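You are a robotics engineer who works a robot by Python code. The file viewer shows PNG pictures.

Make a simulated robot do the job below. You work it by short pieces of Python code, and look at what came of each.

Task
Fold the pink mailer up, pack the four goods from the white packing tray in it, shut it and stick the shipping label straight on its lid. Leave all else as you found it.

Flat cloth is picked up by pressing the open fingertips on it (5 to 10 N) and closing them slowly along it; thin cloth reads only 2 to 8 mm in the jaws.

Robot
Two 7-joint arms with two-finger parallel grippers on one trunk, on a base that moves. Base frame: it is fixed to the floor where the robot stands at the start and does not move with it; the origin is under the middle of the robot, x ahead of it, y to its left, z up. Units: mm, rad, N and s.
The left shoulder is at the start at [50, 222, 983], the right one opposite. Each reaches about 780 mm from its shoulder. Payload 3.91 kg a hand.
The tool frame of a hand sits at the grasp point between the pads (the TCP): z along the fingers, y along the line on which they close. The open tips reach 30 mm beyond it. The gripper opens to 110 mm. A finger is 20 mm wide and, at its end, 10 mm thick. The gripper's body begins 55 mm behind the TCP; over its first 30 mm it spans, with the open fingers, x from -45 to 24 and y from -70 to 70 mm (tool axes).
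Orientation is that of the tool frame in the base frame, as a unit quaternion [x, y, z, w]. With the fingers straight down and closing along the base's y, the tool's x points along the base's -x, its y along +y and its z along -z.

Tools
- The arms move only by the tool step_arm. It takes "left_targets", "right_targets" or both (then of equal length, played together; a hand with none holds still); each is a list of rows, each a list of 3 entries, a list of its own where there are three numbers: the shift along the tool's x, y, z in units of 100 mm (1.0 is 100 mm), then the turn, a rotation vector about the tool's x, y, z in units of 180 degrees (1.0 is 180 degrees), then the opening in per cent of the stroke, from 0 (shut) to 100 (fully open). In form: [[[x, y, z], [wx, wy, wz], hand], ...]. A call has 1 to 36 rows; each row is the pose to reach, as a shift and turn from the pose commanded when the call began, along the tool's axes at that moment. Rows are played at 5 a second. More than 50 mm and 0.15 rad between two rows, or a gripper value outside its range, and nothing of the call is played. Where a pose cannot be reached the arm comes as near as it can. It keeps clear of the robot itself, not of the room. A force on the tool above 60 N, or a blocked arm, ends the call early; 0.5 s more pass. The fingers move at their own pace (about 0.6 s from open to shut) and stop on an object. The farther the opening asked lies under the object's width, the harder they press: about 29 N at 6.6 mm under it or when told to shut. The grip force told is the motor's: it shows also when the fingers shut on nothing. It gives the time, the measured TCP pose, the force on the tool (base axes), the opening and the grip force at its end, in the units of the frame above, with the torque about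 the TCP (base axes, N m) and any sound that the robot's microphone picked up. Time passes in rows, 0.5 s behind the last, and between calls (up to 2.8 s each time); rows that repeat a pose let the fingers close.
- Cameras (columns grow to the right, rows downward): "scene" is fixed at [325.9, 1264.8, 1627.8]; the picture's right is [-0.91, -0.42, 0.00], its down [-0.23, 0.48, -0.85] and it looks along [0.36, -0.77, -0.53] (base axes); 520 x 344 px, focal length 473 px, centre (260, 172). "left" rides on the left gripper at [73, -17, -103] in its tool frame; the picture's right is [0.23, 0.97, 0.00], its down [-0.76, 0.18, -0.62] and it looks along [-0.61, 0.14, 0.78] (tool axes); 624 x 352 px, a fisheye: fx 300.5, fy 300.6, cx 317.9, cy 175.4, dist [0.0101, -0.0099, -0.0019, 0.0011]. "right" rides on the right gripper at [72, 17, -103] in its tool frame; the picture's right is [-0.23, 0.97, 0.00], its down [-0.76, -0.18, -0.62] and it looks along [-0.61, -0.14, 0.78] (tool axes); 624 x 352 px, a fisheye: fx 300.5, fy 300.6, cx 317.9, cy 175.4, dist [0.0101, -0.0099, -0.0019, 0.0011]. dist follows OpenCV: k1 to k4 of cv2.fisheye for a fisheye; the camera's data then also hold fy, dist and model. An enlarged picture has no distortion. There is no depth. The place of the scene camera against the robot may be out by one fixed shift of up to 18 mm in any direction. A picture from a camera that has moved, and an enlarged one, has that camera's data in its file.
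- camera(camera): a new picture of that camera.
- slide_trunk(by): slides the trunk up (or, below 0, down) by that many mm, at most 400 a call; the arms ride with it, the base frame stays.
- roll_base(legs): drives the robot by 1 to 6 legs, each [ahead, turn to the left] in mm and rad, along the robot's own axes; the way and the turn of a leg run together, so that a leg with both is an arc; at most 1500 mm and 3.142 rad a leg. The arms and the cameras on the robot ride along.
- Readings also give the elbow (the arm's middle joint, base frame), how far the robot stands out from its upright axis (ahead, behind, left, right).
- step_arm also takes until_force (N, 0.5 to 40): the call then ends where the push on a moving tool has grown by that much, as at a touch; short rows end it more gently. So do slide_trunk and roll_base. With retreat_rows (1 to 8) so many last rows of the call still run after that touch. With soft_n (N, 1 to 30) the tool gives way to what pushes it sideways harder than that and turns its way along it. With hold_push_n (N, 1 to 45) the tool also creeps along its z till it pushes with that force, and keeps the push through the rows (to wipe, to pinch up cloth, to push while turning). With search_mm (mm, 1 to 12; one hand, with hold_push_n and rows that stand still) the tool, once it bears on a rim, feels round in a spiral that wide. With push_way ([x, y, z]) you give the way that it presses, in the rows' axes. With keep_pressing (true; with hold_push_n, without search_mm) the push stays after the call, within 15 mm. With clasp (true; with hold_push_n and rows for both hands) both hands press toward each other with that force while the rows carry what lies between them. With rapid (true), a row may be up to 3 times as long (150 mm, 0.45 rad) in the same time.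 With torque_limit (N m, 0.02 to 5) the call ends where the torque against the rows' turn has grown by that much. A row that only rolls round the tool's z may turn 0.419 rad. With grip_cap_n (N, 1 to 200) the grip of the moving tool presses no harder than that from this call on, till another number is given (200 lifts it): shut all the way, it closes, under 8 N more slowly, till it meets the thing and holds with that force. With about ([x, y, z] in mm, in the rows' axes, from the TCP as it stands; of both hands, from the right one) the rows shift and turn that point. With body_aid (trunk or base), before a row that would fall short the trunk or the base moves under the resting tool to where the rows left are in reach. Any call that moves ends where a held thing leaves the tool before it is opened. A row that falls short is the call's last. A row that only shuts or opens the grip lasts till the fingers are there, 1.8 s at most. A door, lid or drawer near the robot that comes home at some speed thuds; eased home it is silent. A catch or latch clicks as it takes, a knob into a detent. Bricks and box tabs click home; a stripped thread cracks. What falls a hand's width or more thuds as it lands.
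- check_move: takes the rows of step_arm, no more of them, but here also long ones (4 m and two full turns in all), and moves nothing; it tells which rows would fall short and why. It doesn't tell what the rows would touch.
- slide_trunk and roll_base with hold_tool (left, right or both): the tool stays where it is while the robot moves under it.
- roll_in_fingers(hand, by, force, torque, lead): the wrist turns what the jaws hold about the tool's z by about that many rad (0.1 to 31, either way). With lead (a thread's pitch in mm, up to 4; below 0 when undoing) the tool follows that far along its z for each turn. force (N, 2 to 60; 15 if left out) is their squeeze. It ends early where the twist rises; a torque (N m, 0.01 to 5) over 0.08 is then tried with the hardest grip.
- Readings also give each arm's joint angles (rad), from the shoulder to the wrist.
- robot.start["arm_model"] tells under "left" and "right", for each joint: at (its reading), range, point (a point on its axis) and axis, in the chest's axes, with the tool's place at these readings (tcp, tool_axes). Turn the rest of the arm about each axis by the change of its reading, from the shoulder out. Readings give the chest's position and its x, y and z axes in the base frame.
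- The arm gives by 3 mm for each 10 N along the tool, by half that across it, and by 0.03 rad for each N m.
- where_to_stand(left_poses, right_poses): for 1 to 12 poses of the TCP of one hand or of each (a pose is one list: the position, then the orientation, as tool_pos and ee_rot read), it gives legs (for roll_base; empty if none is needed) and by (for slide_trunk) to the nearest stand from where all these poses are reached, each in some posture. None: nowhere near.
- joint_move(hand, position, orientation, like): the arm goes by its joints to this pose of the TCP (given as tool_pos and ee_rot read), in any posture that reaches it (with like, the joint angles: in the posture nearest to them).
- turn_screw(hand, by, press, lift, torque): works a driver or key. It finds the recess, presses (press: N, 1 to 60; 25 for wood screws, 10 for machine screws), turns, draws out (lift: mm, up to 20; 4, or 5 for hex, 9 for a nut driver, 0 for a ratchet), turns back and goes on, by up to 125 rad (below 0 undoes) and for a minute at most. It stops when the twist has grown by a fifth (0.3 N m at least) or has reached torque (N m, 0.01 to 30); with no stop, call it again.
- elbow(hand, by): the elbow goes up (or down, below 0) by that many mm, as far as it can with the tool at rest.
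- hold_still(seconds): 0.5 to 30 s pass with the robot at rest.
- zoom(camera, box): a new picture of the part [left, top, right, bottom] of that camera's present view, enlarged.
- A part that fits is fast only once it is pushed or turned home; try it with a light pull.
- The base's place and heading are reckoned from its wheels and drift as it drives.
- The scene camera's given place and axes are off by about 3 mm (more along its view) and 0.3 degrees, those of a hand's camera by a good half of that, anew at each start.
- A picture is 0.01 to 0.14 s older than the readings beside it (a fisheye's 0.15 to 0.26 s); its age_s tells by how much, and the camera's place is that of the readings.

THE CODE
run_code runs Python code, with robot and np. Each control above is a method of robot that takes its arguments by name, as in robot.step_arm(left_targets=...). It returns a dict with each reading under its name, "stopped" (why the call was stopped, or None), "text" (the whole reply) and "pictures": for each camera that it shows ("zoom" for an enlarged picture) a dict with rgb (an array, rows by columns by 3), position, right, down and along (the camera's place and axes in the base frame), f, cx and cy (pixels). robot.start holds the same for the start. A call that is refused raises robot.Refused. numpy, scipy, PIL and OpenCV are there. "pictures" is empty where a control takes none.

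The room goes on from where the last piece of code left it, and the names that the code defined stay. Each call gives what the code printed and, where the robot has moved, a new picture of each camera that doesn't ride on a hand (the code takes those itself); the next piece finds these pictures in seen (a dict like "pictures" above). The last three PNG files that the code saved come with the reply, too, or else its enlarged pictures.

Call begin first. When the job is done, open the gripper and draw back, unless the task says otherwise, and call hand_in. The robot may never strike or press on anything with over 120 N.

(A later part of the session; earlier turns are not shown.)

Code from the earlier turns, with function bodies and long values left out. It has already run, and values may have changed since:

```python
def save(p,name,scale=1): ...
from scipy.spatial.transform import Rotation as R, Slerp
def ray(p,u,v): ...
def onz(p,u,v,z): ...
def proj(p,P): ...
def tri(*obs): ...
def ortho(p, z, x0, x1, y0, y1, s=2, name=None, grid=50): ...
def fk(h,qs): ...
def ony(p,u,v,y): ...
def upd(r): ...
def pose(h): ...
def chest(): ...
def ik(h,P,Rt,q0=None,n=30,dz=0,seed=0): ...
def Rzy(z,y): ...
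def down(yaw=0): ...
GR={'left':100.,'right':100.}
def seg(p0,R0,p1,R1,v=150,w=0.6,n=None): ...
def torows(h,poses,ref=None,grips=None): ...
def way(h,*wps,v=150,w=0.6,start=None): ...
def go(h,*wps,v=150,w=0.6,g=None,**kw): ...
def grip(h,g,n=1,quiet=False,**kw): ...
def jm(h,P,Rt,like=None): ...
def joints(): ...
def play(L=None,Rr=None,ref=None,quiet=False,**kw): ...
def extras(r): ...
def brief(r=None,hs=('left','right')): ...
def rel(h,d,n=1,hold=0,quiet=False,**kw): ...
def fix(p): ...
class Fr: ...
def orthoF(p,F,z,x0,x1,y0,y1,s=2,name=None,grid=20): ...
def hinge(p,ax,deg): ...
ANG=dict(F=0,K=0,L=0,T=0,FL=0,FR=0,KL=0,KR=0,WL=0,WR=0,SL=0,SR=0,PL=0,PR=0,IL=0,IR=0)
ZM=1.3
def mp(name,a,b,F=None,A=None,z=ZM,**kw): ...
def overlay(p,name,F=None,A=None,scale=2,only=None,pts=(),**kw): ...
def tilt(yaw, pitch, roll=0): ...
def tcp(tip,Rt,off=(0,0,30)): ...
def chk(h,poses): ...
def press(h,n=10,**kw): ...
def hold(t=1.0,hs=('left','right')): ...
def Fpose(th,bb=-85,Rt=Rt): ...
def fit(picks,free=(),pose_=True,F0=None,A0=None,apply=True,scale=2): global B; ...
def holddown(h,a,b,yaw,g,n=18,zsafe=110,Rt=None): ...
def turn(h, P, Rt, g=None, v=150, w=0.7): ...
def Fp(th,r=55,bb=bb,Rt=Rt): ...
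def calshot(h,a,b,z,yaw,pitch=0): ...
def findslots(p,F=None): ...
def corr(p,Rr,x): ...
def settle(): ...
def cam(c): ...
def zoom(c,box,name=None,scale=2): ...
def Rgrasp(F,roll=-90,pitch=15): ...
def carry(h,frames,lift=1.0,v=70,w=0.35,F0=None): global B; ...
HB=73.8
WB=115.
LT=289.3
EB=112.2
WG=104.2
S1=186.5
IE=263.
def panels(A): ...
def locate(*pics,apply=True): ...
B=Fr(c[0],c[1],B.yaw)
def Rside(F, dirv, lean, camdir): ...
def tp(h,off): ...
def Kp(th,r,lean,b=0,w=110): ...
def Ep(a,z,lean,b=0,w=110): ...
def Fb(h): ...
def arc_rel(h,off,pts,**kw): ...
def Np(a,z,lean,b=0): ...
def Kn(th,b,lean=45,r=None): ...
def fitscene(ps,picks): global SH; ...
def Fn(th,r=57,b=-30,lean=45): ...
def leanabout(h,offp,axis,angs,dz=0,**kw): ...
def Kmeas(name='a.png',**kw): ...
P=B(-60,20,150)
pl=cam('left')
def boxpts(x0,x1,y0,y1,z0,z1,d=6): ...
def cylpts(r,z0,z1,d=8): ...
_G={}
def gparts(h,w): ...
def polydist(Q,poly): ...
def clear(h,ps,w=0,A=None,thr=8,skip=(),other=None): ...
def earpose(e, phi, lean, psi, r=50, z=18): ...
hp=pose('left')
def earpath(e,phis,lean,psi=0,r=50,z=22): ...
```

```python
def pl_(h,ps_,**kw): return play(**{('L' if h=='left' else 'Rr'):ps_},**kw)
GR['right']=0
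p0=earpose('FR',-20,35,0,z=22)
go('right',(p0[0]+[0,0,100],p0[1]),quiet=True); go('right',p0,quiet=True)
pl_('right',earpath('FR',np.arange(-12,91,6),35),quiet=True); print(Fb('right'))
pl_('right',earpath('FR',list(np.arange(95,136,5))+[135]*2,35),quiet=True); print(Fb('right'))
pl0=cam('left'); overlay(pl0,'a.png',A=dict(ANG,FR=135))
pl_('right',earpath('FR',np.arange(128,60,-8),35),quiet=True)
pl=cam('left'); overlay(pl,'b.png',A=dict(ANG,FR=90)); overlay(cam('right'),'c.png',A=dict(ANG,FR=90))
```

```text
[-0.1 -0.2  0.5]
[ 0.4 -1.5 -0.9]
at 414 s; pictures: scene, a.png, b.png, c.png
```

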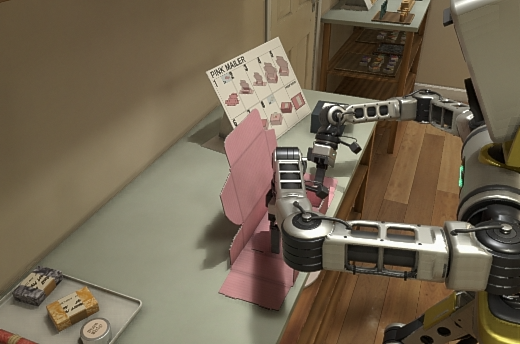

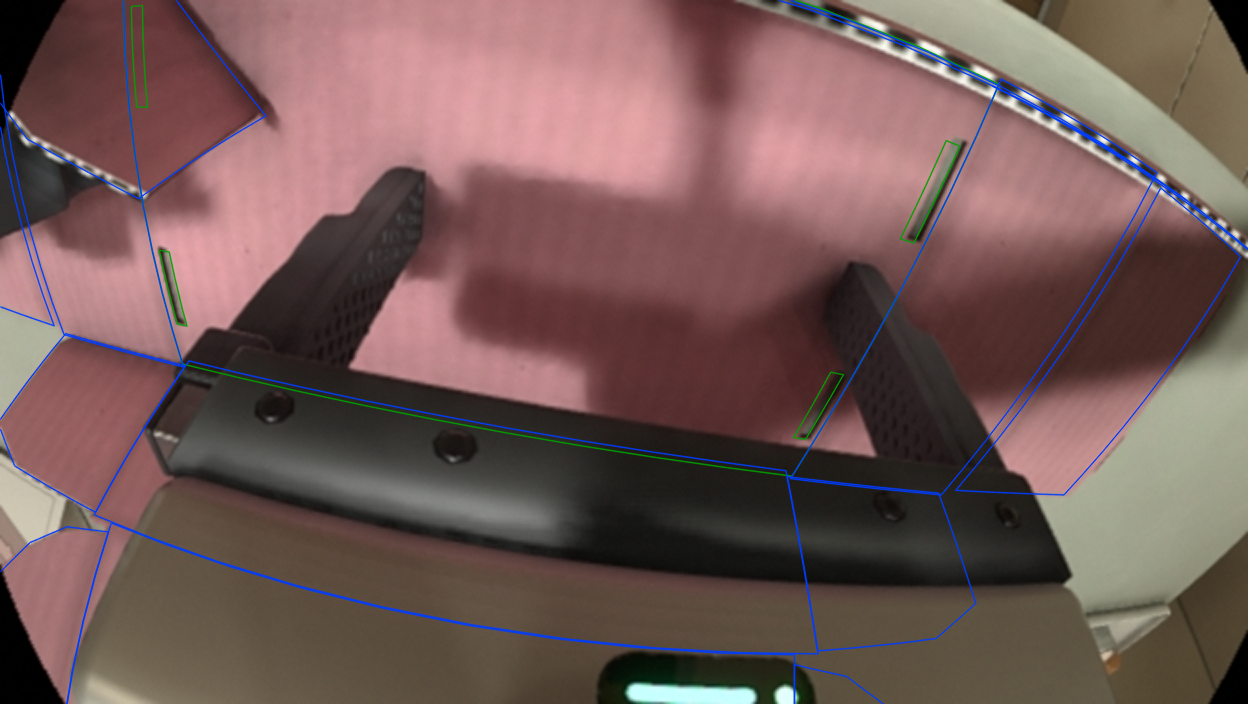

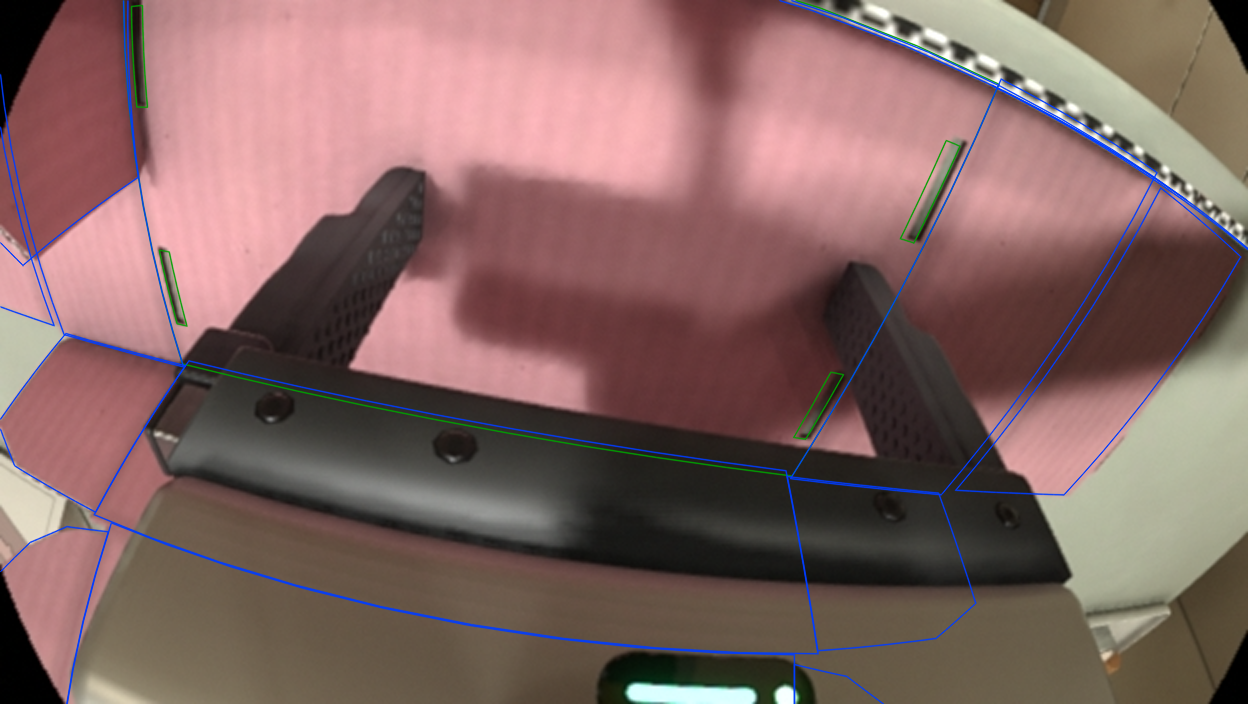

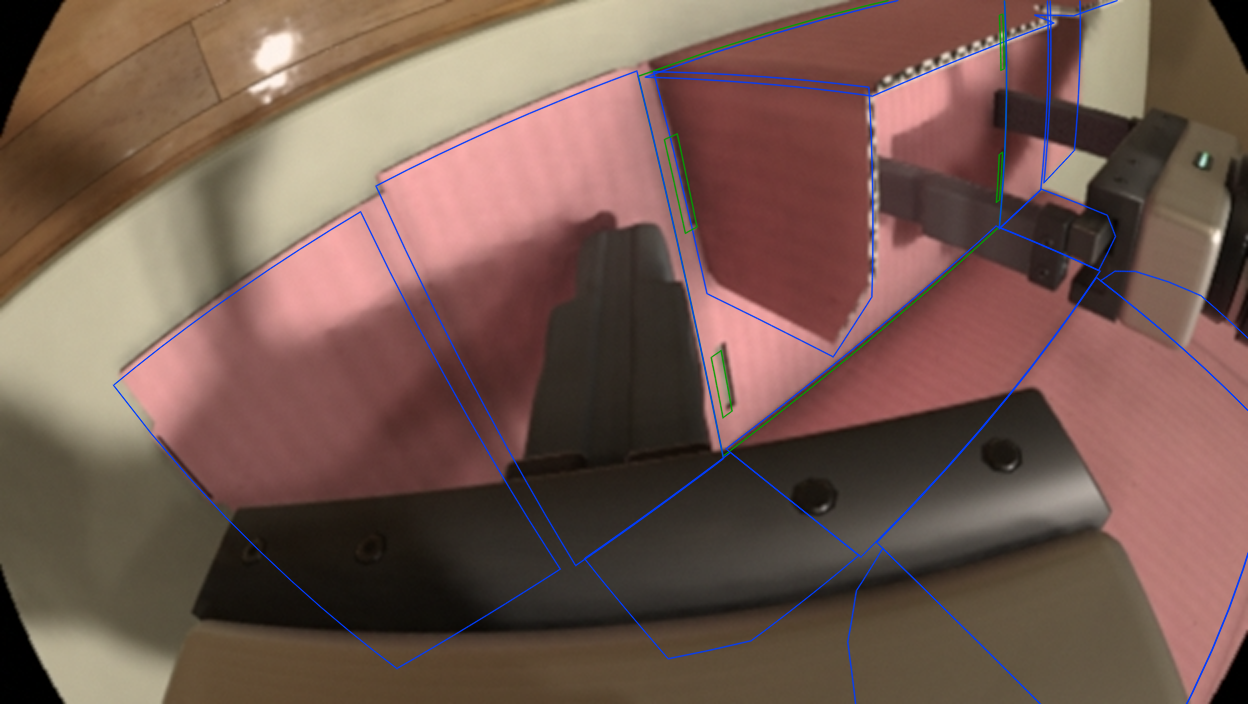

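```python
pl_('right',earpath('FR',list(np.arange(72,143,7))+[142]*2+list(np.arange(134,60,-10)),35),quiet=True)
ANG['FR']=96
ps_=earpath('KR',(-20,0,45,90,142),50,-12)
print([clear('right',q_,A=dict(ANG,KR=max(ph,0)),skip=('f/KR',),other=('left',hp,110)) for q_,ph in zip(ps_,(-20,0,45,90,142))])
Rk=ps_[0][1]
app=[(tcp(B(0,-215,30),Rk,(0,0,26)),Rk),(tcp(B(104,-205,25),Rk,(0,0,26)),Rk)]
print([clear('right',q_,A=dict(ANG,KR=0)) for q_ in seg(*app[0],*app[1],n=6)])
chk('right',app+ps_)
```

```text
[{'body/WR': 3}, {}, {}, {}, {'body/WR': 2}]
[{}, {}, {}, {}, {}, {}]
every row is in reach
at 418 s; pictures: scene
```

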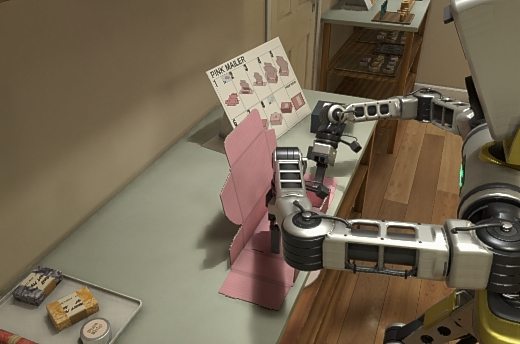

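```python
ph=list(np.arange(-12,140,6))+[142]*3
ps_=earpath('KR',ph,53,-10,r=53,z=23); Rk=ps_[0][1]
print([clear('right',ps_[i],A=dict(ANG,KR=max(ph[i],0)),skip=('f/KR',)) for i in (0,2,5,-1)])
app=[(tcp(B(0,-215,30),Rk,(0,0,26)),Rk),(tcp(B(100,-205,25),Rk,(0,0,26)),Rk)]
go('right',*app,quiet=True); go('right',ps_[0],v=60,quiet=True)
pl_('right',ps_)
pl_('right',earpath('KR',np.arange(134,60,-9),53,-10,r=53,z=23),quiet=True)
go('right',(tcp(B(0,-190,60),Rk,(0,0,26)),Rk),quiet=True)
ANG['KR']=96
overlay(cam('left'),'b.png'); overlay(cam('right'),'c.png')
```

```text
[{}, {}, {}, {'body/WR': 2}]
t=428
 l p=[663.6 430.9 892.9] z=[0.0, 0.0, -1.0] y=[-0.07, 1.0, -0.0] F=[-1.1  3.1 20.7] T=[0.13, 0.1, 0.0] w=109.7 g=0
 r p=[709.3 293.5 899.6] z=[-0.06, 0.8, -0.6] y=[0.13, 0.6, 0.78] F=[-2.8 -3.4  0.4] T=[-0.03, -0.01, 0.02] w=0.2 g=23
at 432 s; pictures: scene, b.png, c.png
```

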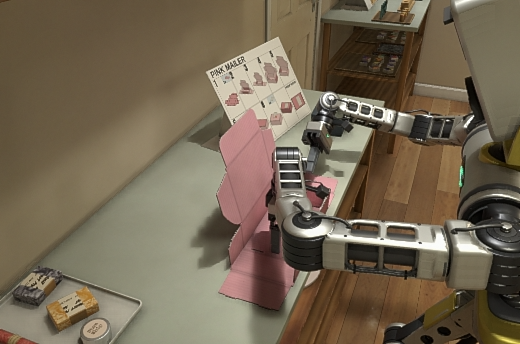

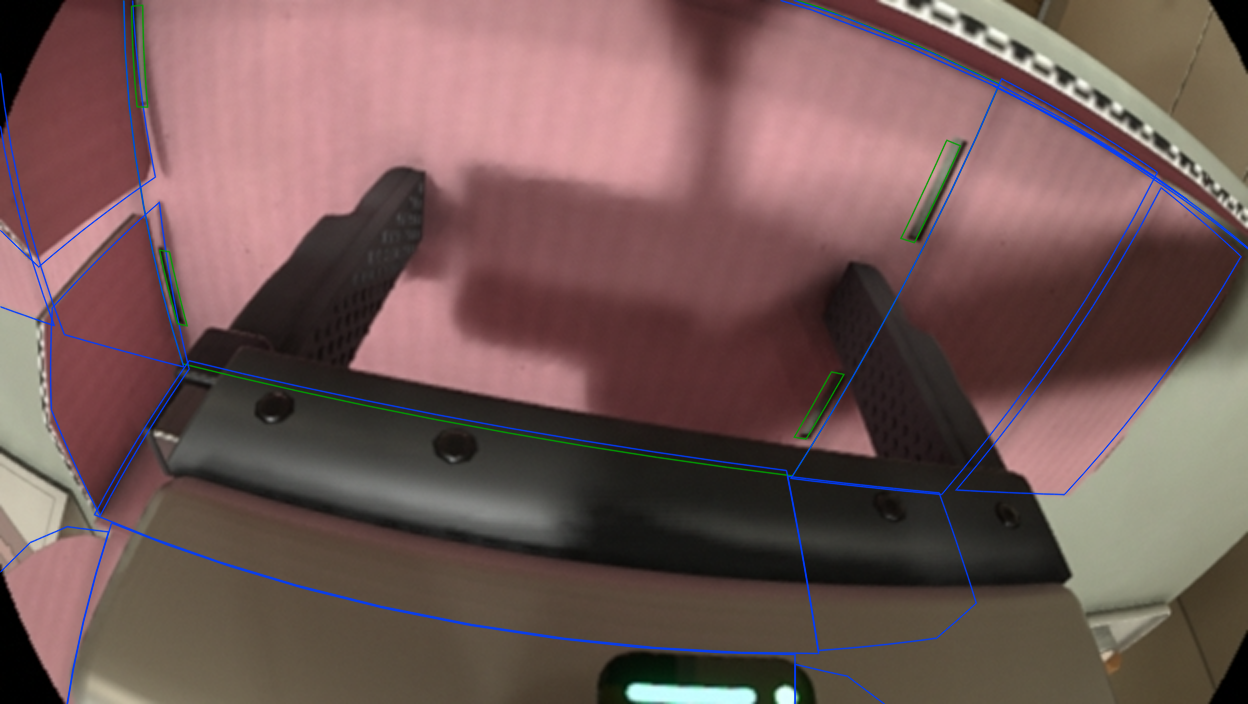

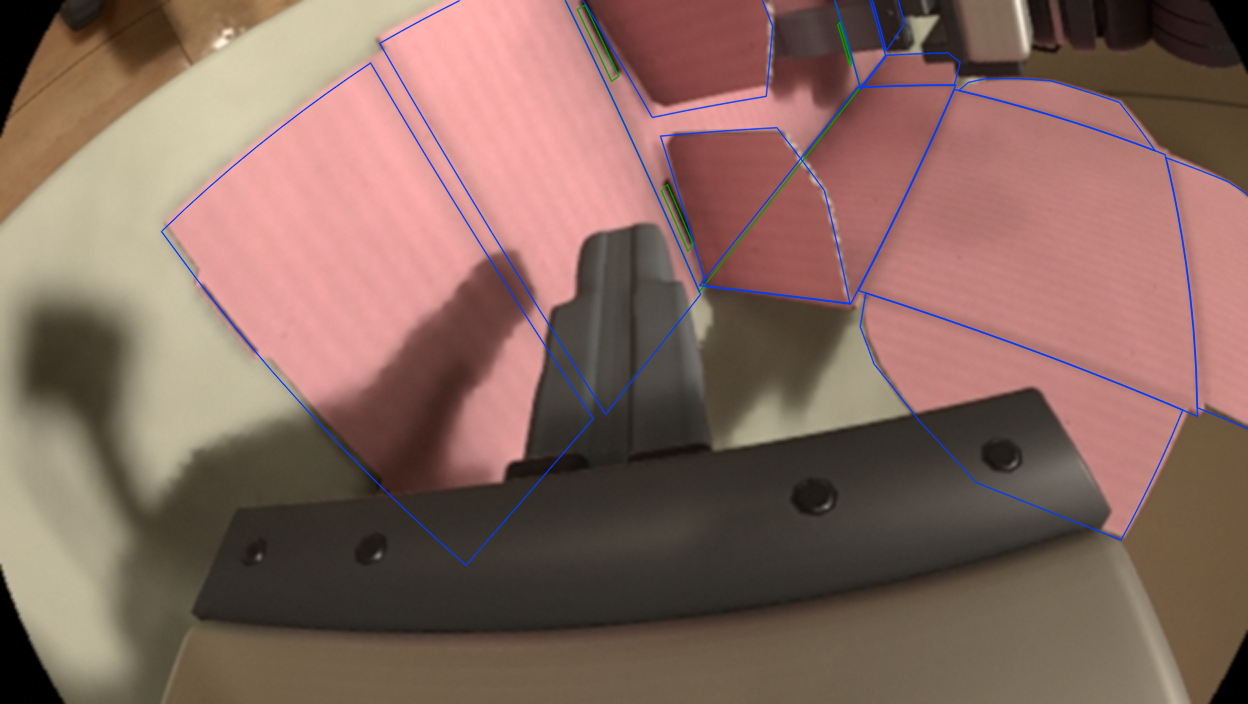

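```python
ANG.update(F=83,K=86,FR=95,KR=95)
rel('left',[0,0,110],n=5,quiet=True)
go('left',B(-110,190,150),g=0,quiet=True)
go('right',(B(-30,-170,160),down(B.yaw)),quiet=True)
go('right',B(-10,-30,140),g=100,quiet=True)
locate(cam('right'))
holddown('right',-5,-30,0,100,n=20)
hp=pose('right')
p0=earpose('FL',-22,35,0,z=22)
ph=list(np.arange(-14,140,6))+[142]*3
psF=earpath('FL',ph,35); psK=earpath('KL',ph,53,10,r=53,z=23); Rk=psK[0][1]
app=[(tcp(B(0,215,30),Rk,(0,0,26)),Rk),(tcp(B(100,205,25),Rk,(0,0,26)),Rk)]
print([clear('left',psF[i],A=dict(ANG,FL=max(ph[i],0)),skip=('f/FL',),other=('right',hp,110)) for i in (0,2,5,-1)])
print([clear('left',psK[i],A=dict(ANG,FL=95,KL=max(ph[i],0)),skip=('f/KL',),other=('right',hp,110)) for i in (0,2,5,-1)])
chk('left',[(p0[0]+[0,0,100],p0[1]),p0]+psF[::5]+psF[::-5][:3]+app+psK[::5])
```

```text
2 slots
Fr(671.2,394.9,3.89) {} res [0.2 0.2]
  >> ["stopped in row 6 (right hand): the force on the tool changed by as much as was asked; the commanded pose now lies on the row's line, as far along as the tool got"]
t=445
 r p=[668.3 363.6 892.4] z=[0.0, 0.0, -1.0] y=[-0.07, 1.0, -0.0] F=[-3.2 -1.7 19.4] T=[-0.17, 0.08, -0.03] w=110.0 g=0
[{}, {}, {}, {}]
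[{}, {}, {}, {'body/WL': 3}]
every row is in reach
at 445 s; pictures: scene
```

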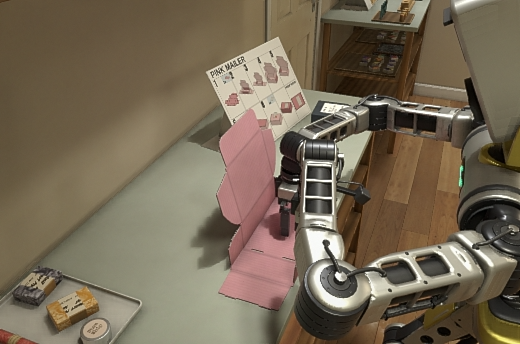

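```python
go('left',(p0[0]+[0,0,100],p0[1]),quiet=True); go('left',p0,quiet=True)
pl_('left',psF,quiet=True); print(Fb('left'))
pl_('left',earpath('FL',np.arange(134,60,-9),35),quiet=True)
go('left',*app,quiet=True); go('left',psK[0],v=60,quiet=True)
pl_('left',psK,quiet=True); print(Fb('left'))
pl_('left',earpath('KL',np.arange(134,60,-9),53,10,r=53,z=23),quiet=True)
go('left',(tcp(B(0,190,60),Rk,(0,0,26)),Rk),quiet=True)
ANG.update(FL=95,KL=95)
pl=cam('left'); pr=cam('right'); overlay(pl,'b.png'); overlay(pr,'c.png'); brief()
```

```text
[2.  6.4 0.8]
[-2.1  4.5  0.7]
t=470
 l p=[656.6 604.7 937.3] z=[0.06, -0.8, -0.6] y=[-0.21, 0.58, -0.79] F=[-0.4  1.1  0.1] T=[0.01, -0.04, 0.0] w=0.0 g=8
 r p=[668.4 363.7 892.4] z=[0.0, 0.0, -1.0] y=[-0.07, 1.0, -0.0] F=[-2.3 -1.8 20.8] T=[-0.12, 0.09, 0.01] w=110.1 g=0
at 470 s; pictures: scene, b.png, c.png
```

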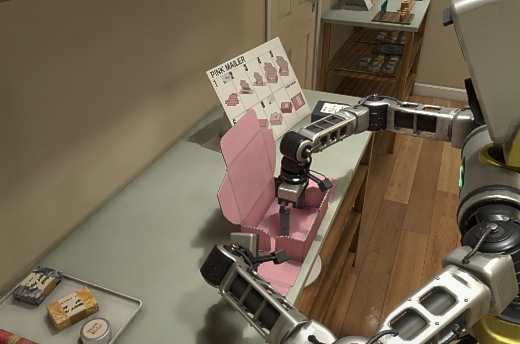

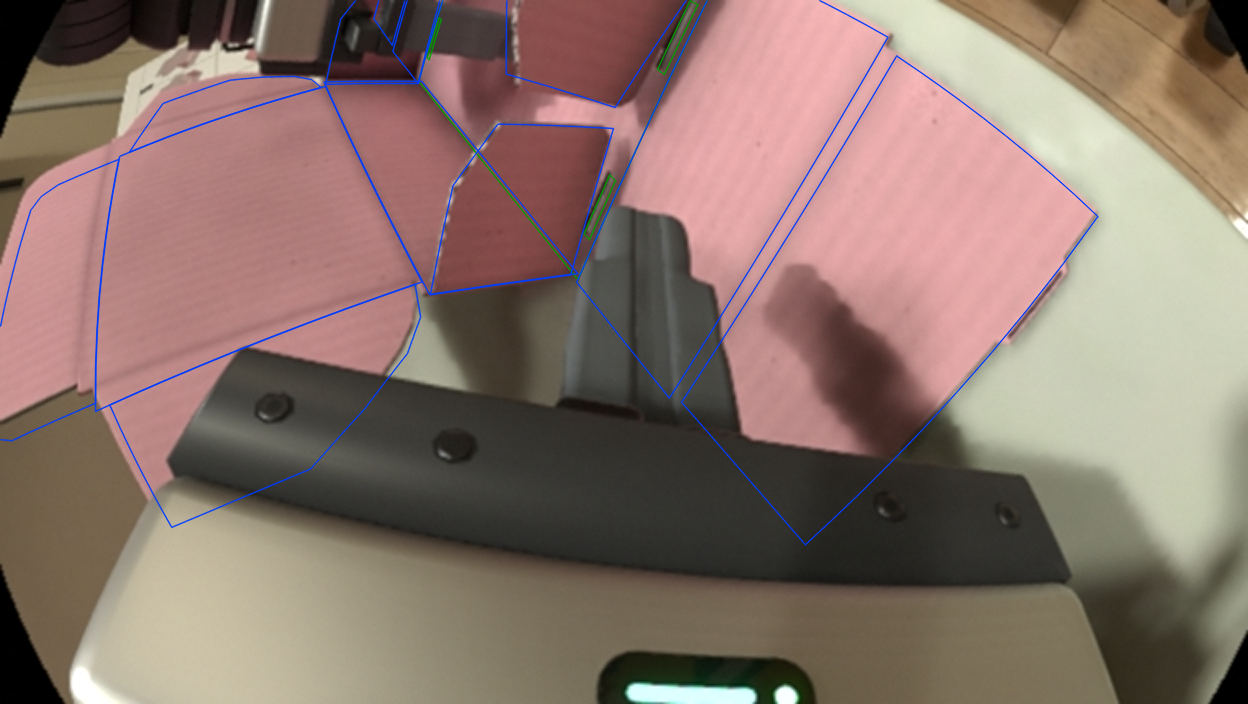

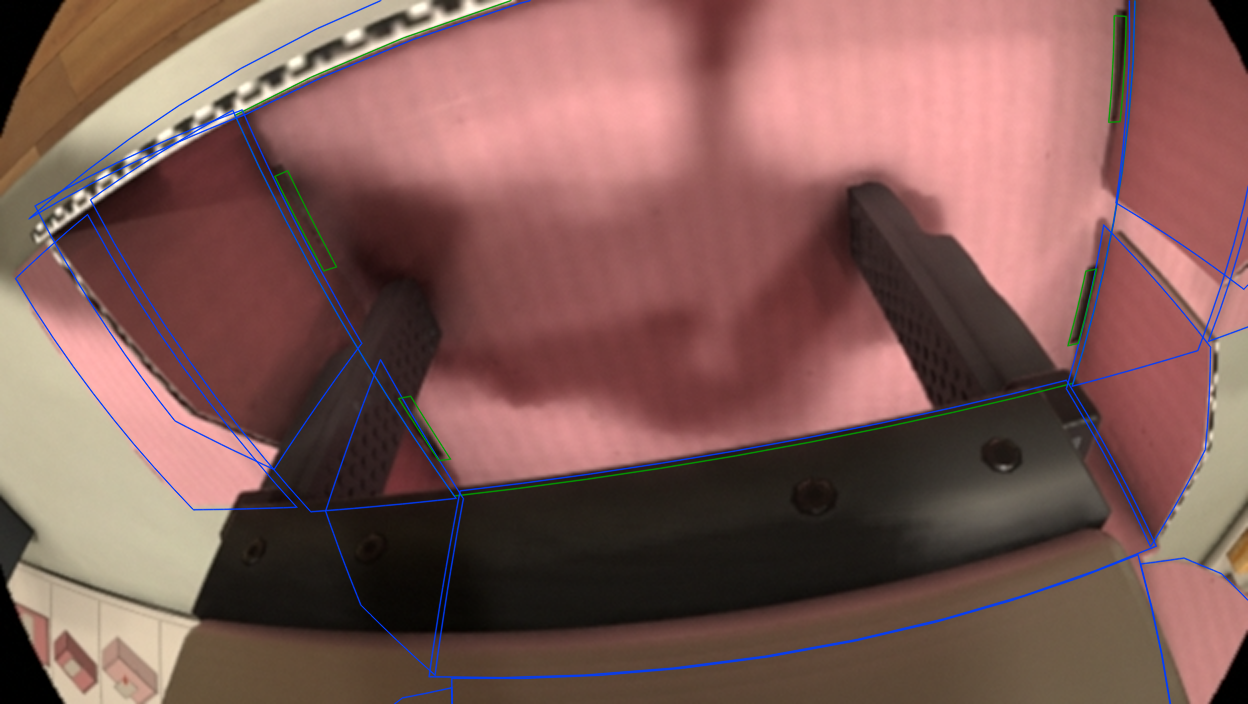

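```python
fit([(pr,(40,237),'F',-145,-EB),(pr,(195,412),'FR',-140.5,-159),(pr,(1106,186),'FL',-76.5,182.5),(pr,(1118,232),'KL',76.5,182.5),(pr,(1216,340),'KL',127.5,182.5),
 (pr,(1118,120),'B',-24.3,109.3),(pr,(1075,345),'B',54.3,109.3),(pr,(445,459),'B',54.3,-109.3),(pr,(440,8),'F',-145,-20)][:-1]+
 [(pl,(500,124),'KL',127.5,182.5),(pl,(612,127),'KL',76.5,182.5),(pl,(425,293),'K',143.5,EB),(pl,(78,390),'L',LT,WG),(pl,(519,86),'FL',-127.5,182.5),(pl,(622,104),'FL',-76.5,182.5),(pl,(1098,215),'IL',-68.7,IE),(pl,(891,36),'SL',-75.3,S1)],['F','K','L','FL','KL','FR'])
zoom('left',[470,90,590,210],'a.png')
zoom('scene',[200,170,340,310],'b.png')
```

```text
Fr(669.7,394.8,3.74) {'F': np.float64(87.5), 'K': np.float64(85.1), 'L': np.float64(-7.2), 'FL': np.float64(96.5), 'KL': np.float64(94.2), 'FR': np.float64(98.4)} res [1.2 1.9 1.9 3.3 1.7 1.  1.2 1.2 0.8 1.4 2.9 1.1 1.4 1.9 0.7 0.2]
at 470 s; pictures: a.png, b.png
```

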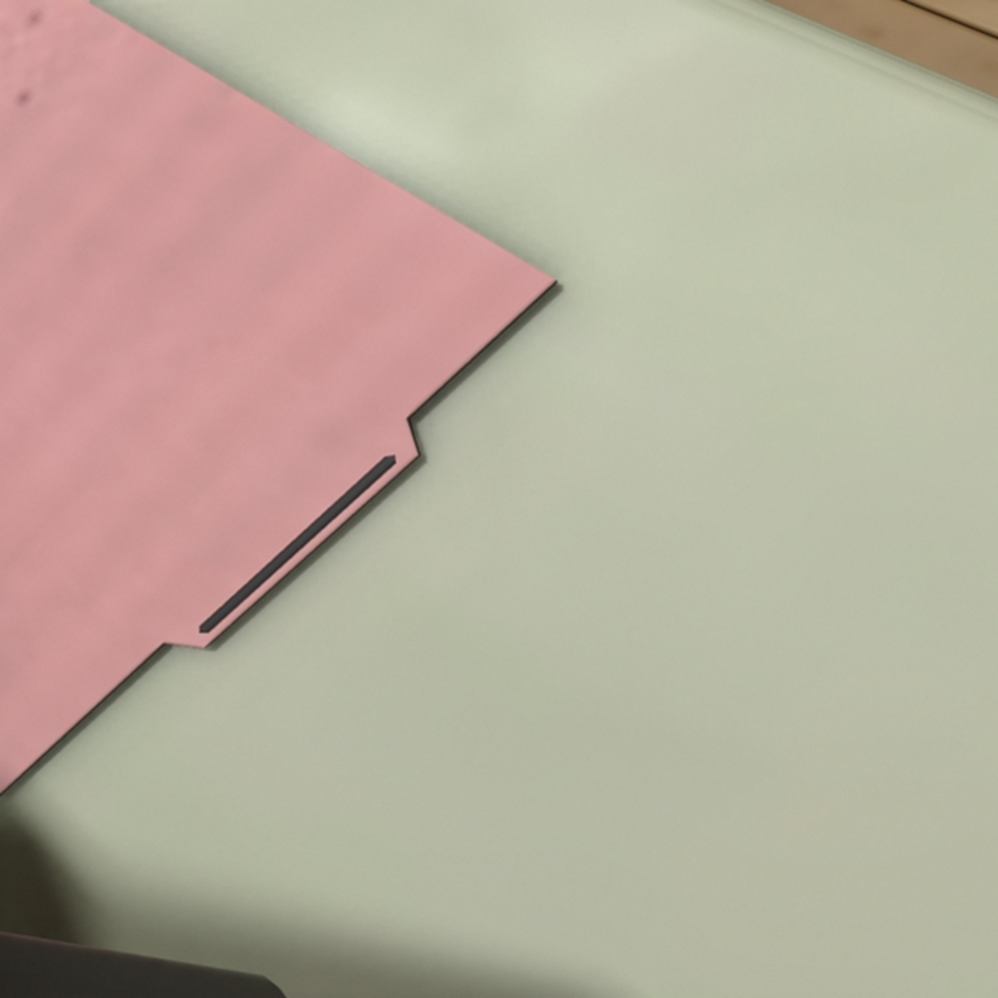

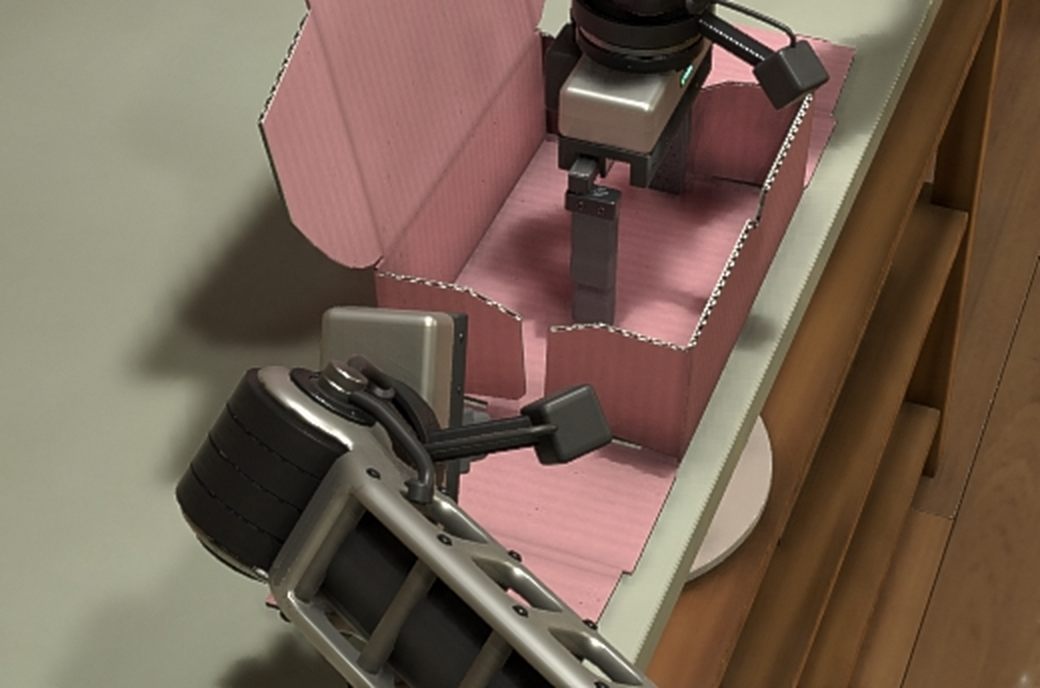

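```python
def sideR(sb,lean,psi=0): return R.from_rotvec(B.d(1,0,0)*np.radians(-sb*lean))*down(B.yaw+psi)
def edgelift(h,sb,a=0,thmax=48,first=True):
    off=(0,sb*55,30); Rt=sideR(sb,3)
    if first:
        go(h,(tcp(B(a,sb*(IE+12),95),Rt,off),Rt),g=100,quiet=True); grip(h,100,quiet=True,grip_cap_n=200)
        go(h,(tcp(B(a,sb*(IE+8),9),Rt,off),Rt),quiet=True)
        go(h,tcp(B(a,sb*(IE+8),-6),Rt,off),v=10,until_force=2.5,quiet=True); print('table',tp(h,off))
        rel(h,B.d(0,-sb*15,0),n=12,until_force=6,quiet=True); print('edge',tp(h,off),Fb(h))
        rel(h,B.d(0,-sb*1.5,0),hold=2,quiet=True); print('edge',tp(h,off),Fb(h))
    for i in range(14):
        a_,b,z=tp(h,off); v=np.array([sb*b-WB,z-1.3]); r_=np.linalg.norm(v); th=np.arctan2(v[1],v[0]); f=Fb(h)
        C=sb*f[1]*np.cos(th)+f[2]*np.sin(th); V=-sb*f[1]*np.sin(th)+f[2]*np.cos(th)
        print('th %.1f r %.1f C %.1f V %.1f'%(np.degrees(th),r_,C,V))
        if C<0.8 or np.degrees(th)>thmax: break
        dr=np.clip((C-5)*0.3,-1.3,1.5)-(0.5+0.02*np.degrees(th))
        p,Rr=pose(h); ps_=[]
        for s in (.25,.5,.75,1,1,1):
            t=th+np.radians(6)*s; rr=r_+dr*s
            ps_.append((p+B.d(0,sb*(rr*np.cos(t)-v[0]),rr*np.sin(t)-v[1]),Rr))
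        pl_(h,ps_,quiet=True)
print(sideR(1,3).as_matrix().round(2))
edgelift('left',1)
pl=cam('left'); save(pl,'a.png',2); ps=zoom('scene',[200,170,340,310],'b.png')
```

```text
[[-1.  -0.1  0. ]
 [-0.1  1.  -0.1]
 [-0.  -0.1 -1. ]]
  >> ["stopped in row 6 (left hand): the force on the tool changed by as much as was asked; the commanded pose now lies on the row's line, as far along as the tool got"]
table [  0.9 272.9   0.5]
  >> ["stopped in row 12 (left hand): the force on the tool changed by as much as was asked; the commanded pose now lies on the row's line, as far along as the tool got"]
edge [  1.8 261.3   0.8] [-0.9  2.5 -0.1]
edge [  1.5 261.4   0.7] [0.  3.6 0.7]
th -0.2 r 146.4 C 3.6 V 0.7
th 5.9 r 146.2 C 6.0 V -0.3
th 12.2 r 143.1 C 0.3 V 0.4
at 482 s; pictures: scene, a.png, b.png
```

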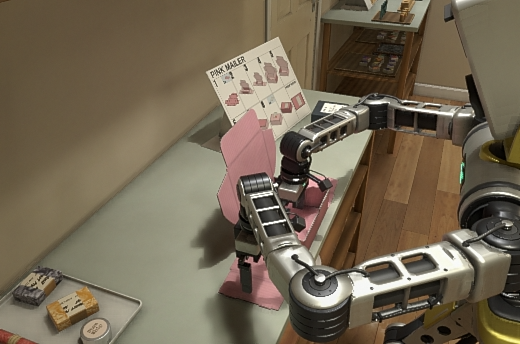

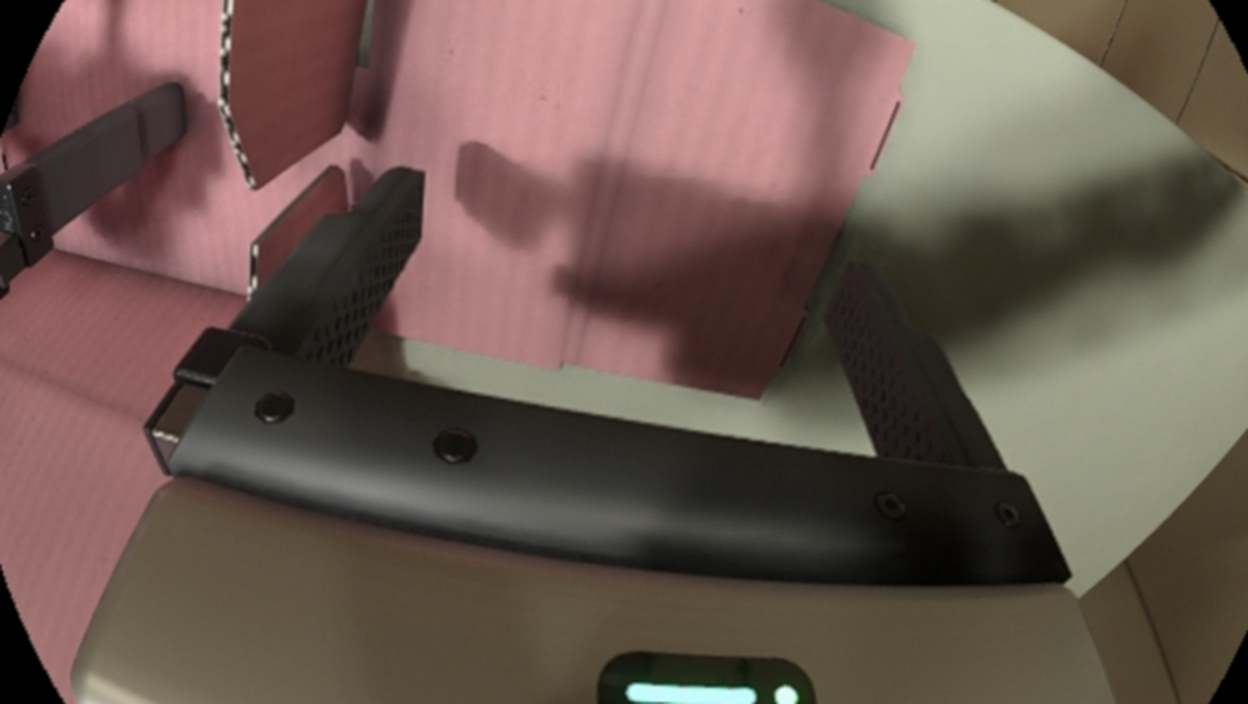

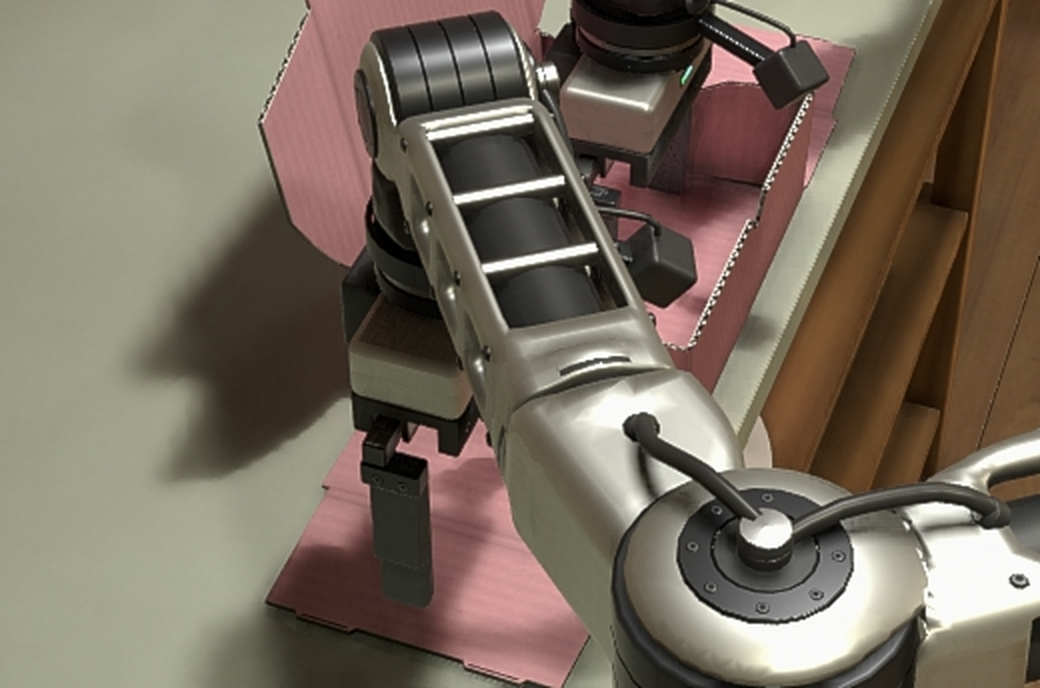

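```python
fit([(pl,(913,44),'IL',-68.7,IE),(pl,(761,399),'IL',68.7,IE),(pl,(560,369),'SL',75.3,S1),(ps,(266,603),'IL',68.7,IE),(ps,(322,488),'SL',75.3,S1)],['SL','PL+IL'],pose_=False)
print(B.inv(mp('IL',0,IE)), tri((pl,761/2,399/2),(ps,266/2,603/2))[0]-B.o)
```

```text
Fr(669.7,394.8,3.74) {'SL': np.float64(0.4), 'PL+IL': np.float64(0.4)} res [1.4 0.4 1.2 3.  1.5]
[  0.  263.    3.6] [ 48.8 266.3   5.6]
at 482 s; pictures: none, as the robot has not moved
```

```python
def edgelift2(h,sb,a=0,thmax=45,k=0.36,pre=1.5):
    off=(0,sb*55,30); Rt=sideR(sb,5)
    p,Rr=pose(h); t0=tp(h,off)
    go(h,(tcp(B(a,sb*(IE+12),max(t0[2],20)),Rt,off),Rt),g=100,quiet=True)
    go(h,(tcp(B(a,sb*(IE+8),8),Rt,off),Rt),quiet=True)
    go(h,tcp(B(a,sb*(IE+8),-6),Rt,off),v=10,until_force=2.5,quiet=True); print('table',tp(h,off))
    rel(h,B.d(0,-sb*16,0),n=12,until_force=4,quiet=True); print('edge',tp(h,off),Fb(h))
    a_,b,z=tp(h,off); r0=sb*b-WB; p,Rr=pose(h)
    def P(th):
        r_=r0-pre-k*th; t=np.radians(th); return (p+B.d(0,sb*(r_*np.cos(t)-r0),r_*np.sin(t)),Rr)
    ref=(p,Rr); last=0
    for th1 in (12,26,thmax):
        ps_=[P(t) for t in np.arange(last+(0 if last==0 else 2),th1+.1,2)]
        pl_(h,ps_,ref={h:ref},quiet=True); ref=ps_[-1]; last=th1; print(th1,tp(h,off),Fb(h))
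edgelift2('left',1,thmax=46)
pl=cam('left'); save(pl,'a.png',2); ps=zoom('scene',[200,170,340,310],'b.png')
```

```text
>> ["stopped in row 7 (left hand): the force on the tool changed by as much as was asked; the commanded pose now lies on the row's line, as far along as the tool got"]
table [  0.3 271.6   1.5]
  >> ["stopped in row 10 (left hand): the force on the tool changed by as much as was asked; the commanded pose now lies on the row's line, as far along as the tool got"]
edge [  0.1 261.9   0.9] [-1.   0.8  0. ]
12 [ -0.1 256.   30.6] [0.8 6.1 0.9]
26 [ -1.1 236.5  59.8] [ 0.1  0.6 -0.6]
46 [  0.  206.1  94.3] [-0.6 -0.1  0. ]
at 494 s; pictures: scene, a.png, b.png
```

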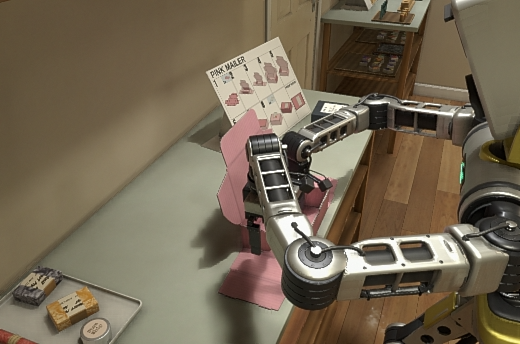

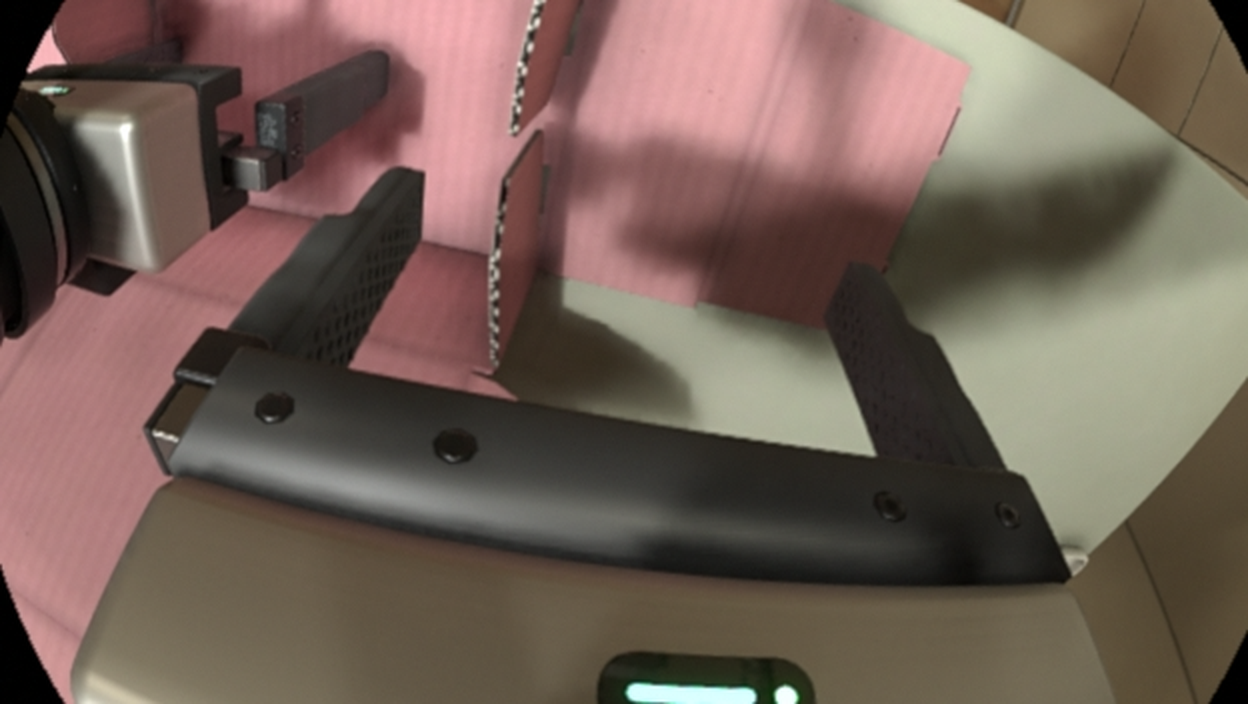

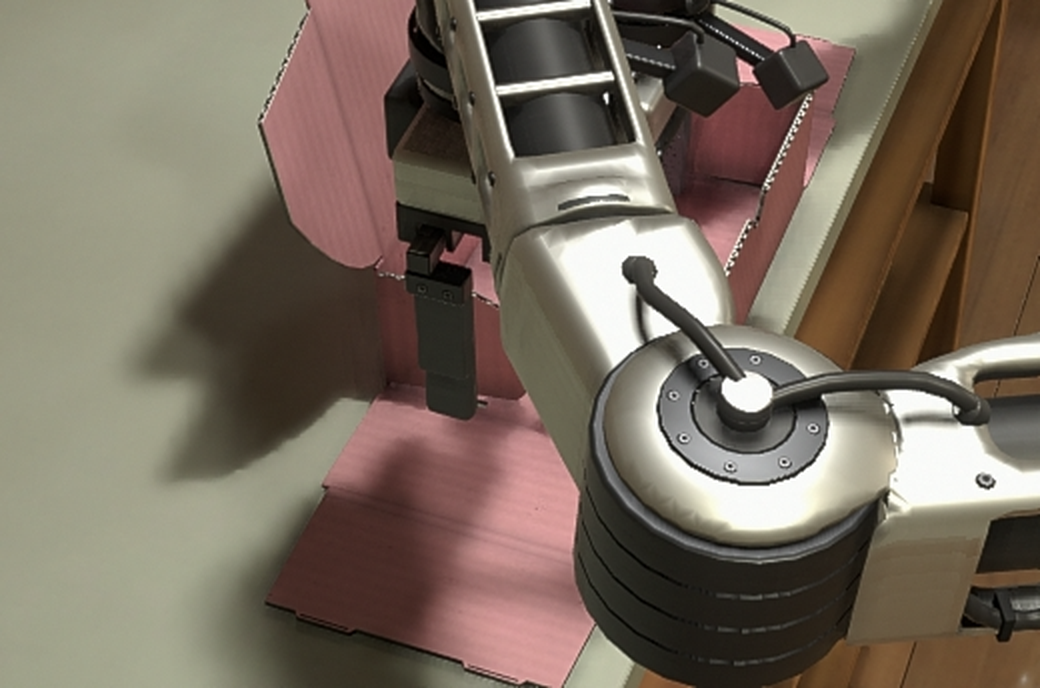

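```python
go('left',(B(-20,260,130),down(B.yaw)),quiet=True)
rel('right',[0,0,14],quiet=True)
go('right',B(-30,0,38),v=60,quiet=True); go('right',B(-58,0,36),v=60,quiet=True)
go('right',B(-62.5-48,0,36),v=40,until_force=8)
rel('right',B.d(12,0,0),quiet=True)
c=B(-48,0,0); B=Fr(c[0],c[1],B.yaw)
go('right',B(-10,0,120),quiet=True)
pr=cam('right'); locate(pr); overlay(pr,'a.png')
go('left',(B(0,240,100),down(B.yaw)),quiet=True)
pl=cam('left'); overlay(pl,'b.png'); orthoF(pl,B,1,-100,90,110,300,s=4,name='c.png',grid=10)
```

```text
t=501
 l p=[632.2 652.4 989.1] z=[-0.0, -0.0, -1.0] y=[-0.07, 1.0, -0.0] F=[ 0.6 -0.4  0.6] T=[0.03, 0.0, -0.02] w=110.2 g=0
 r p=[558.3 388.9 897. ] z=[-0.0, -0.0, -1.0] y=[-0.07, 1.0, 0.0] F=[ 0.3  0.8 -0.5] T=[-0.01, -0.03, 0.01] w=110.1 g=0
0 slots
at 505 s; pictures: scene, a.png, b.png, c.png
```

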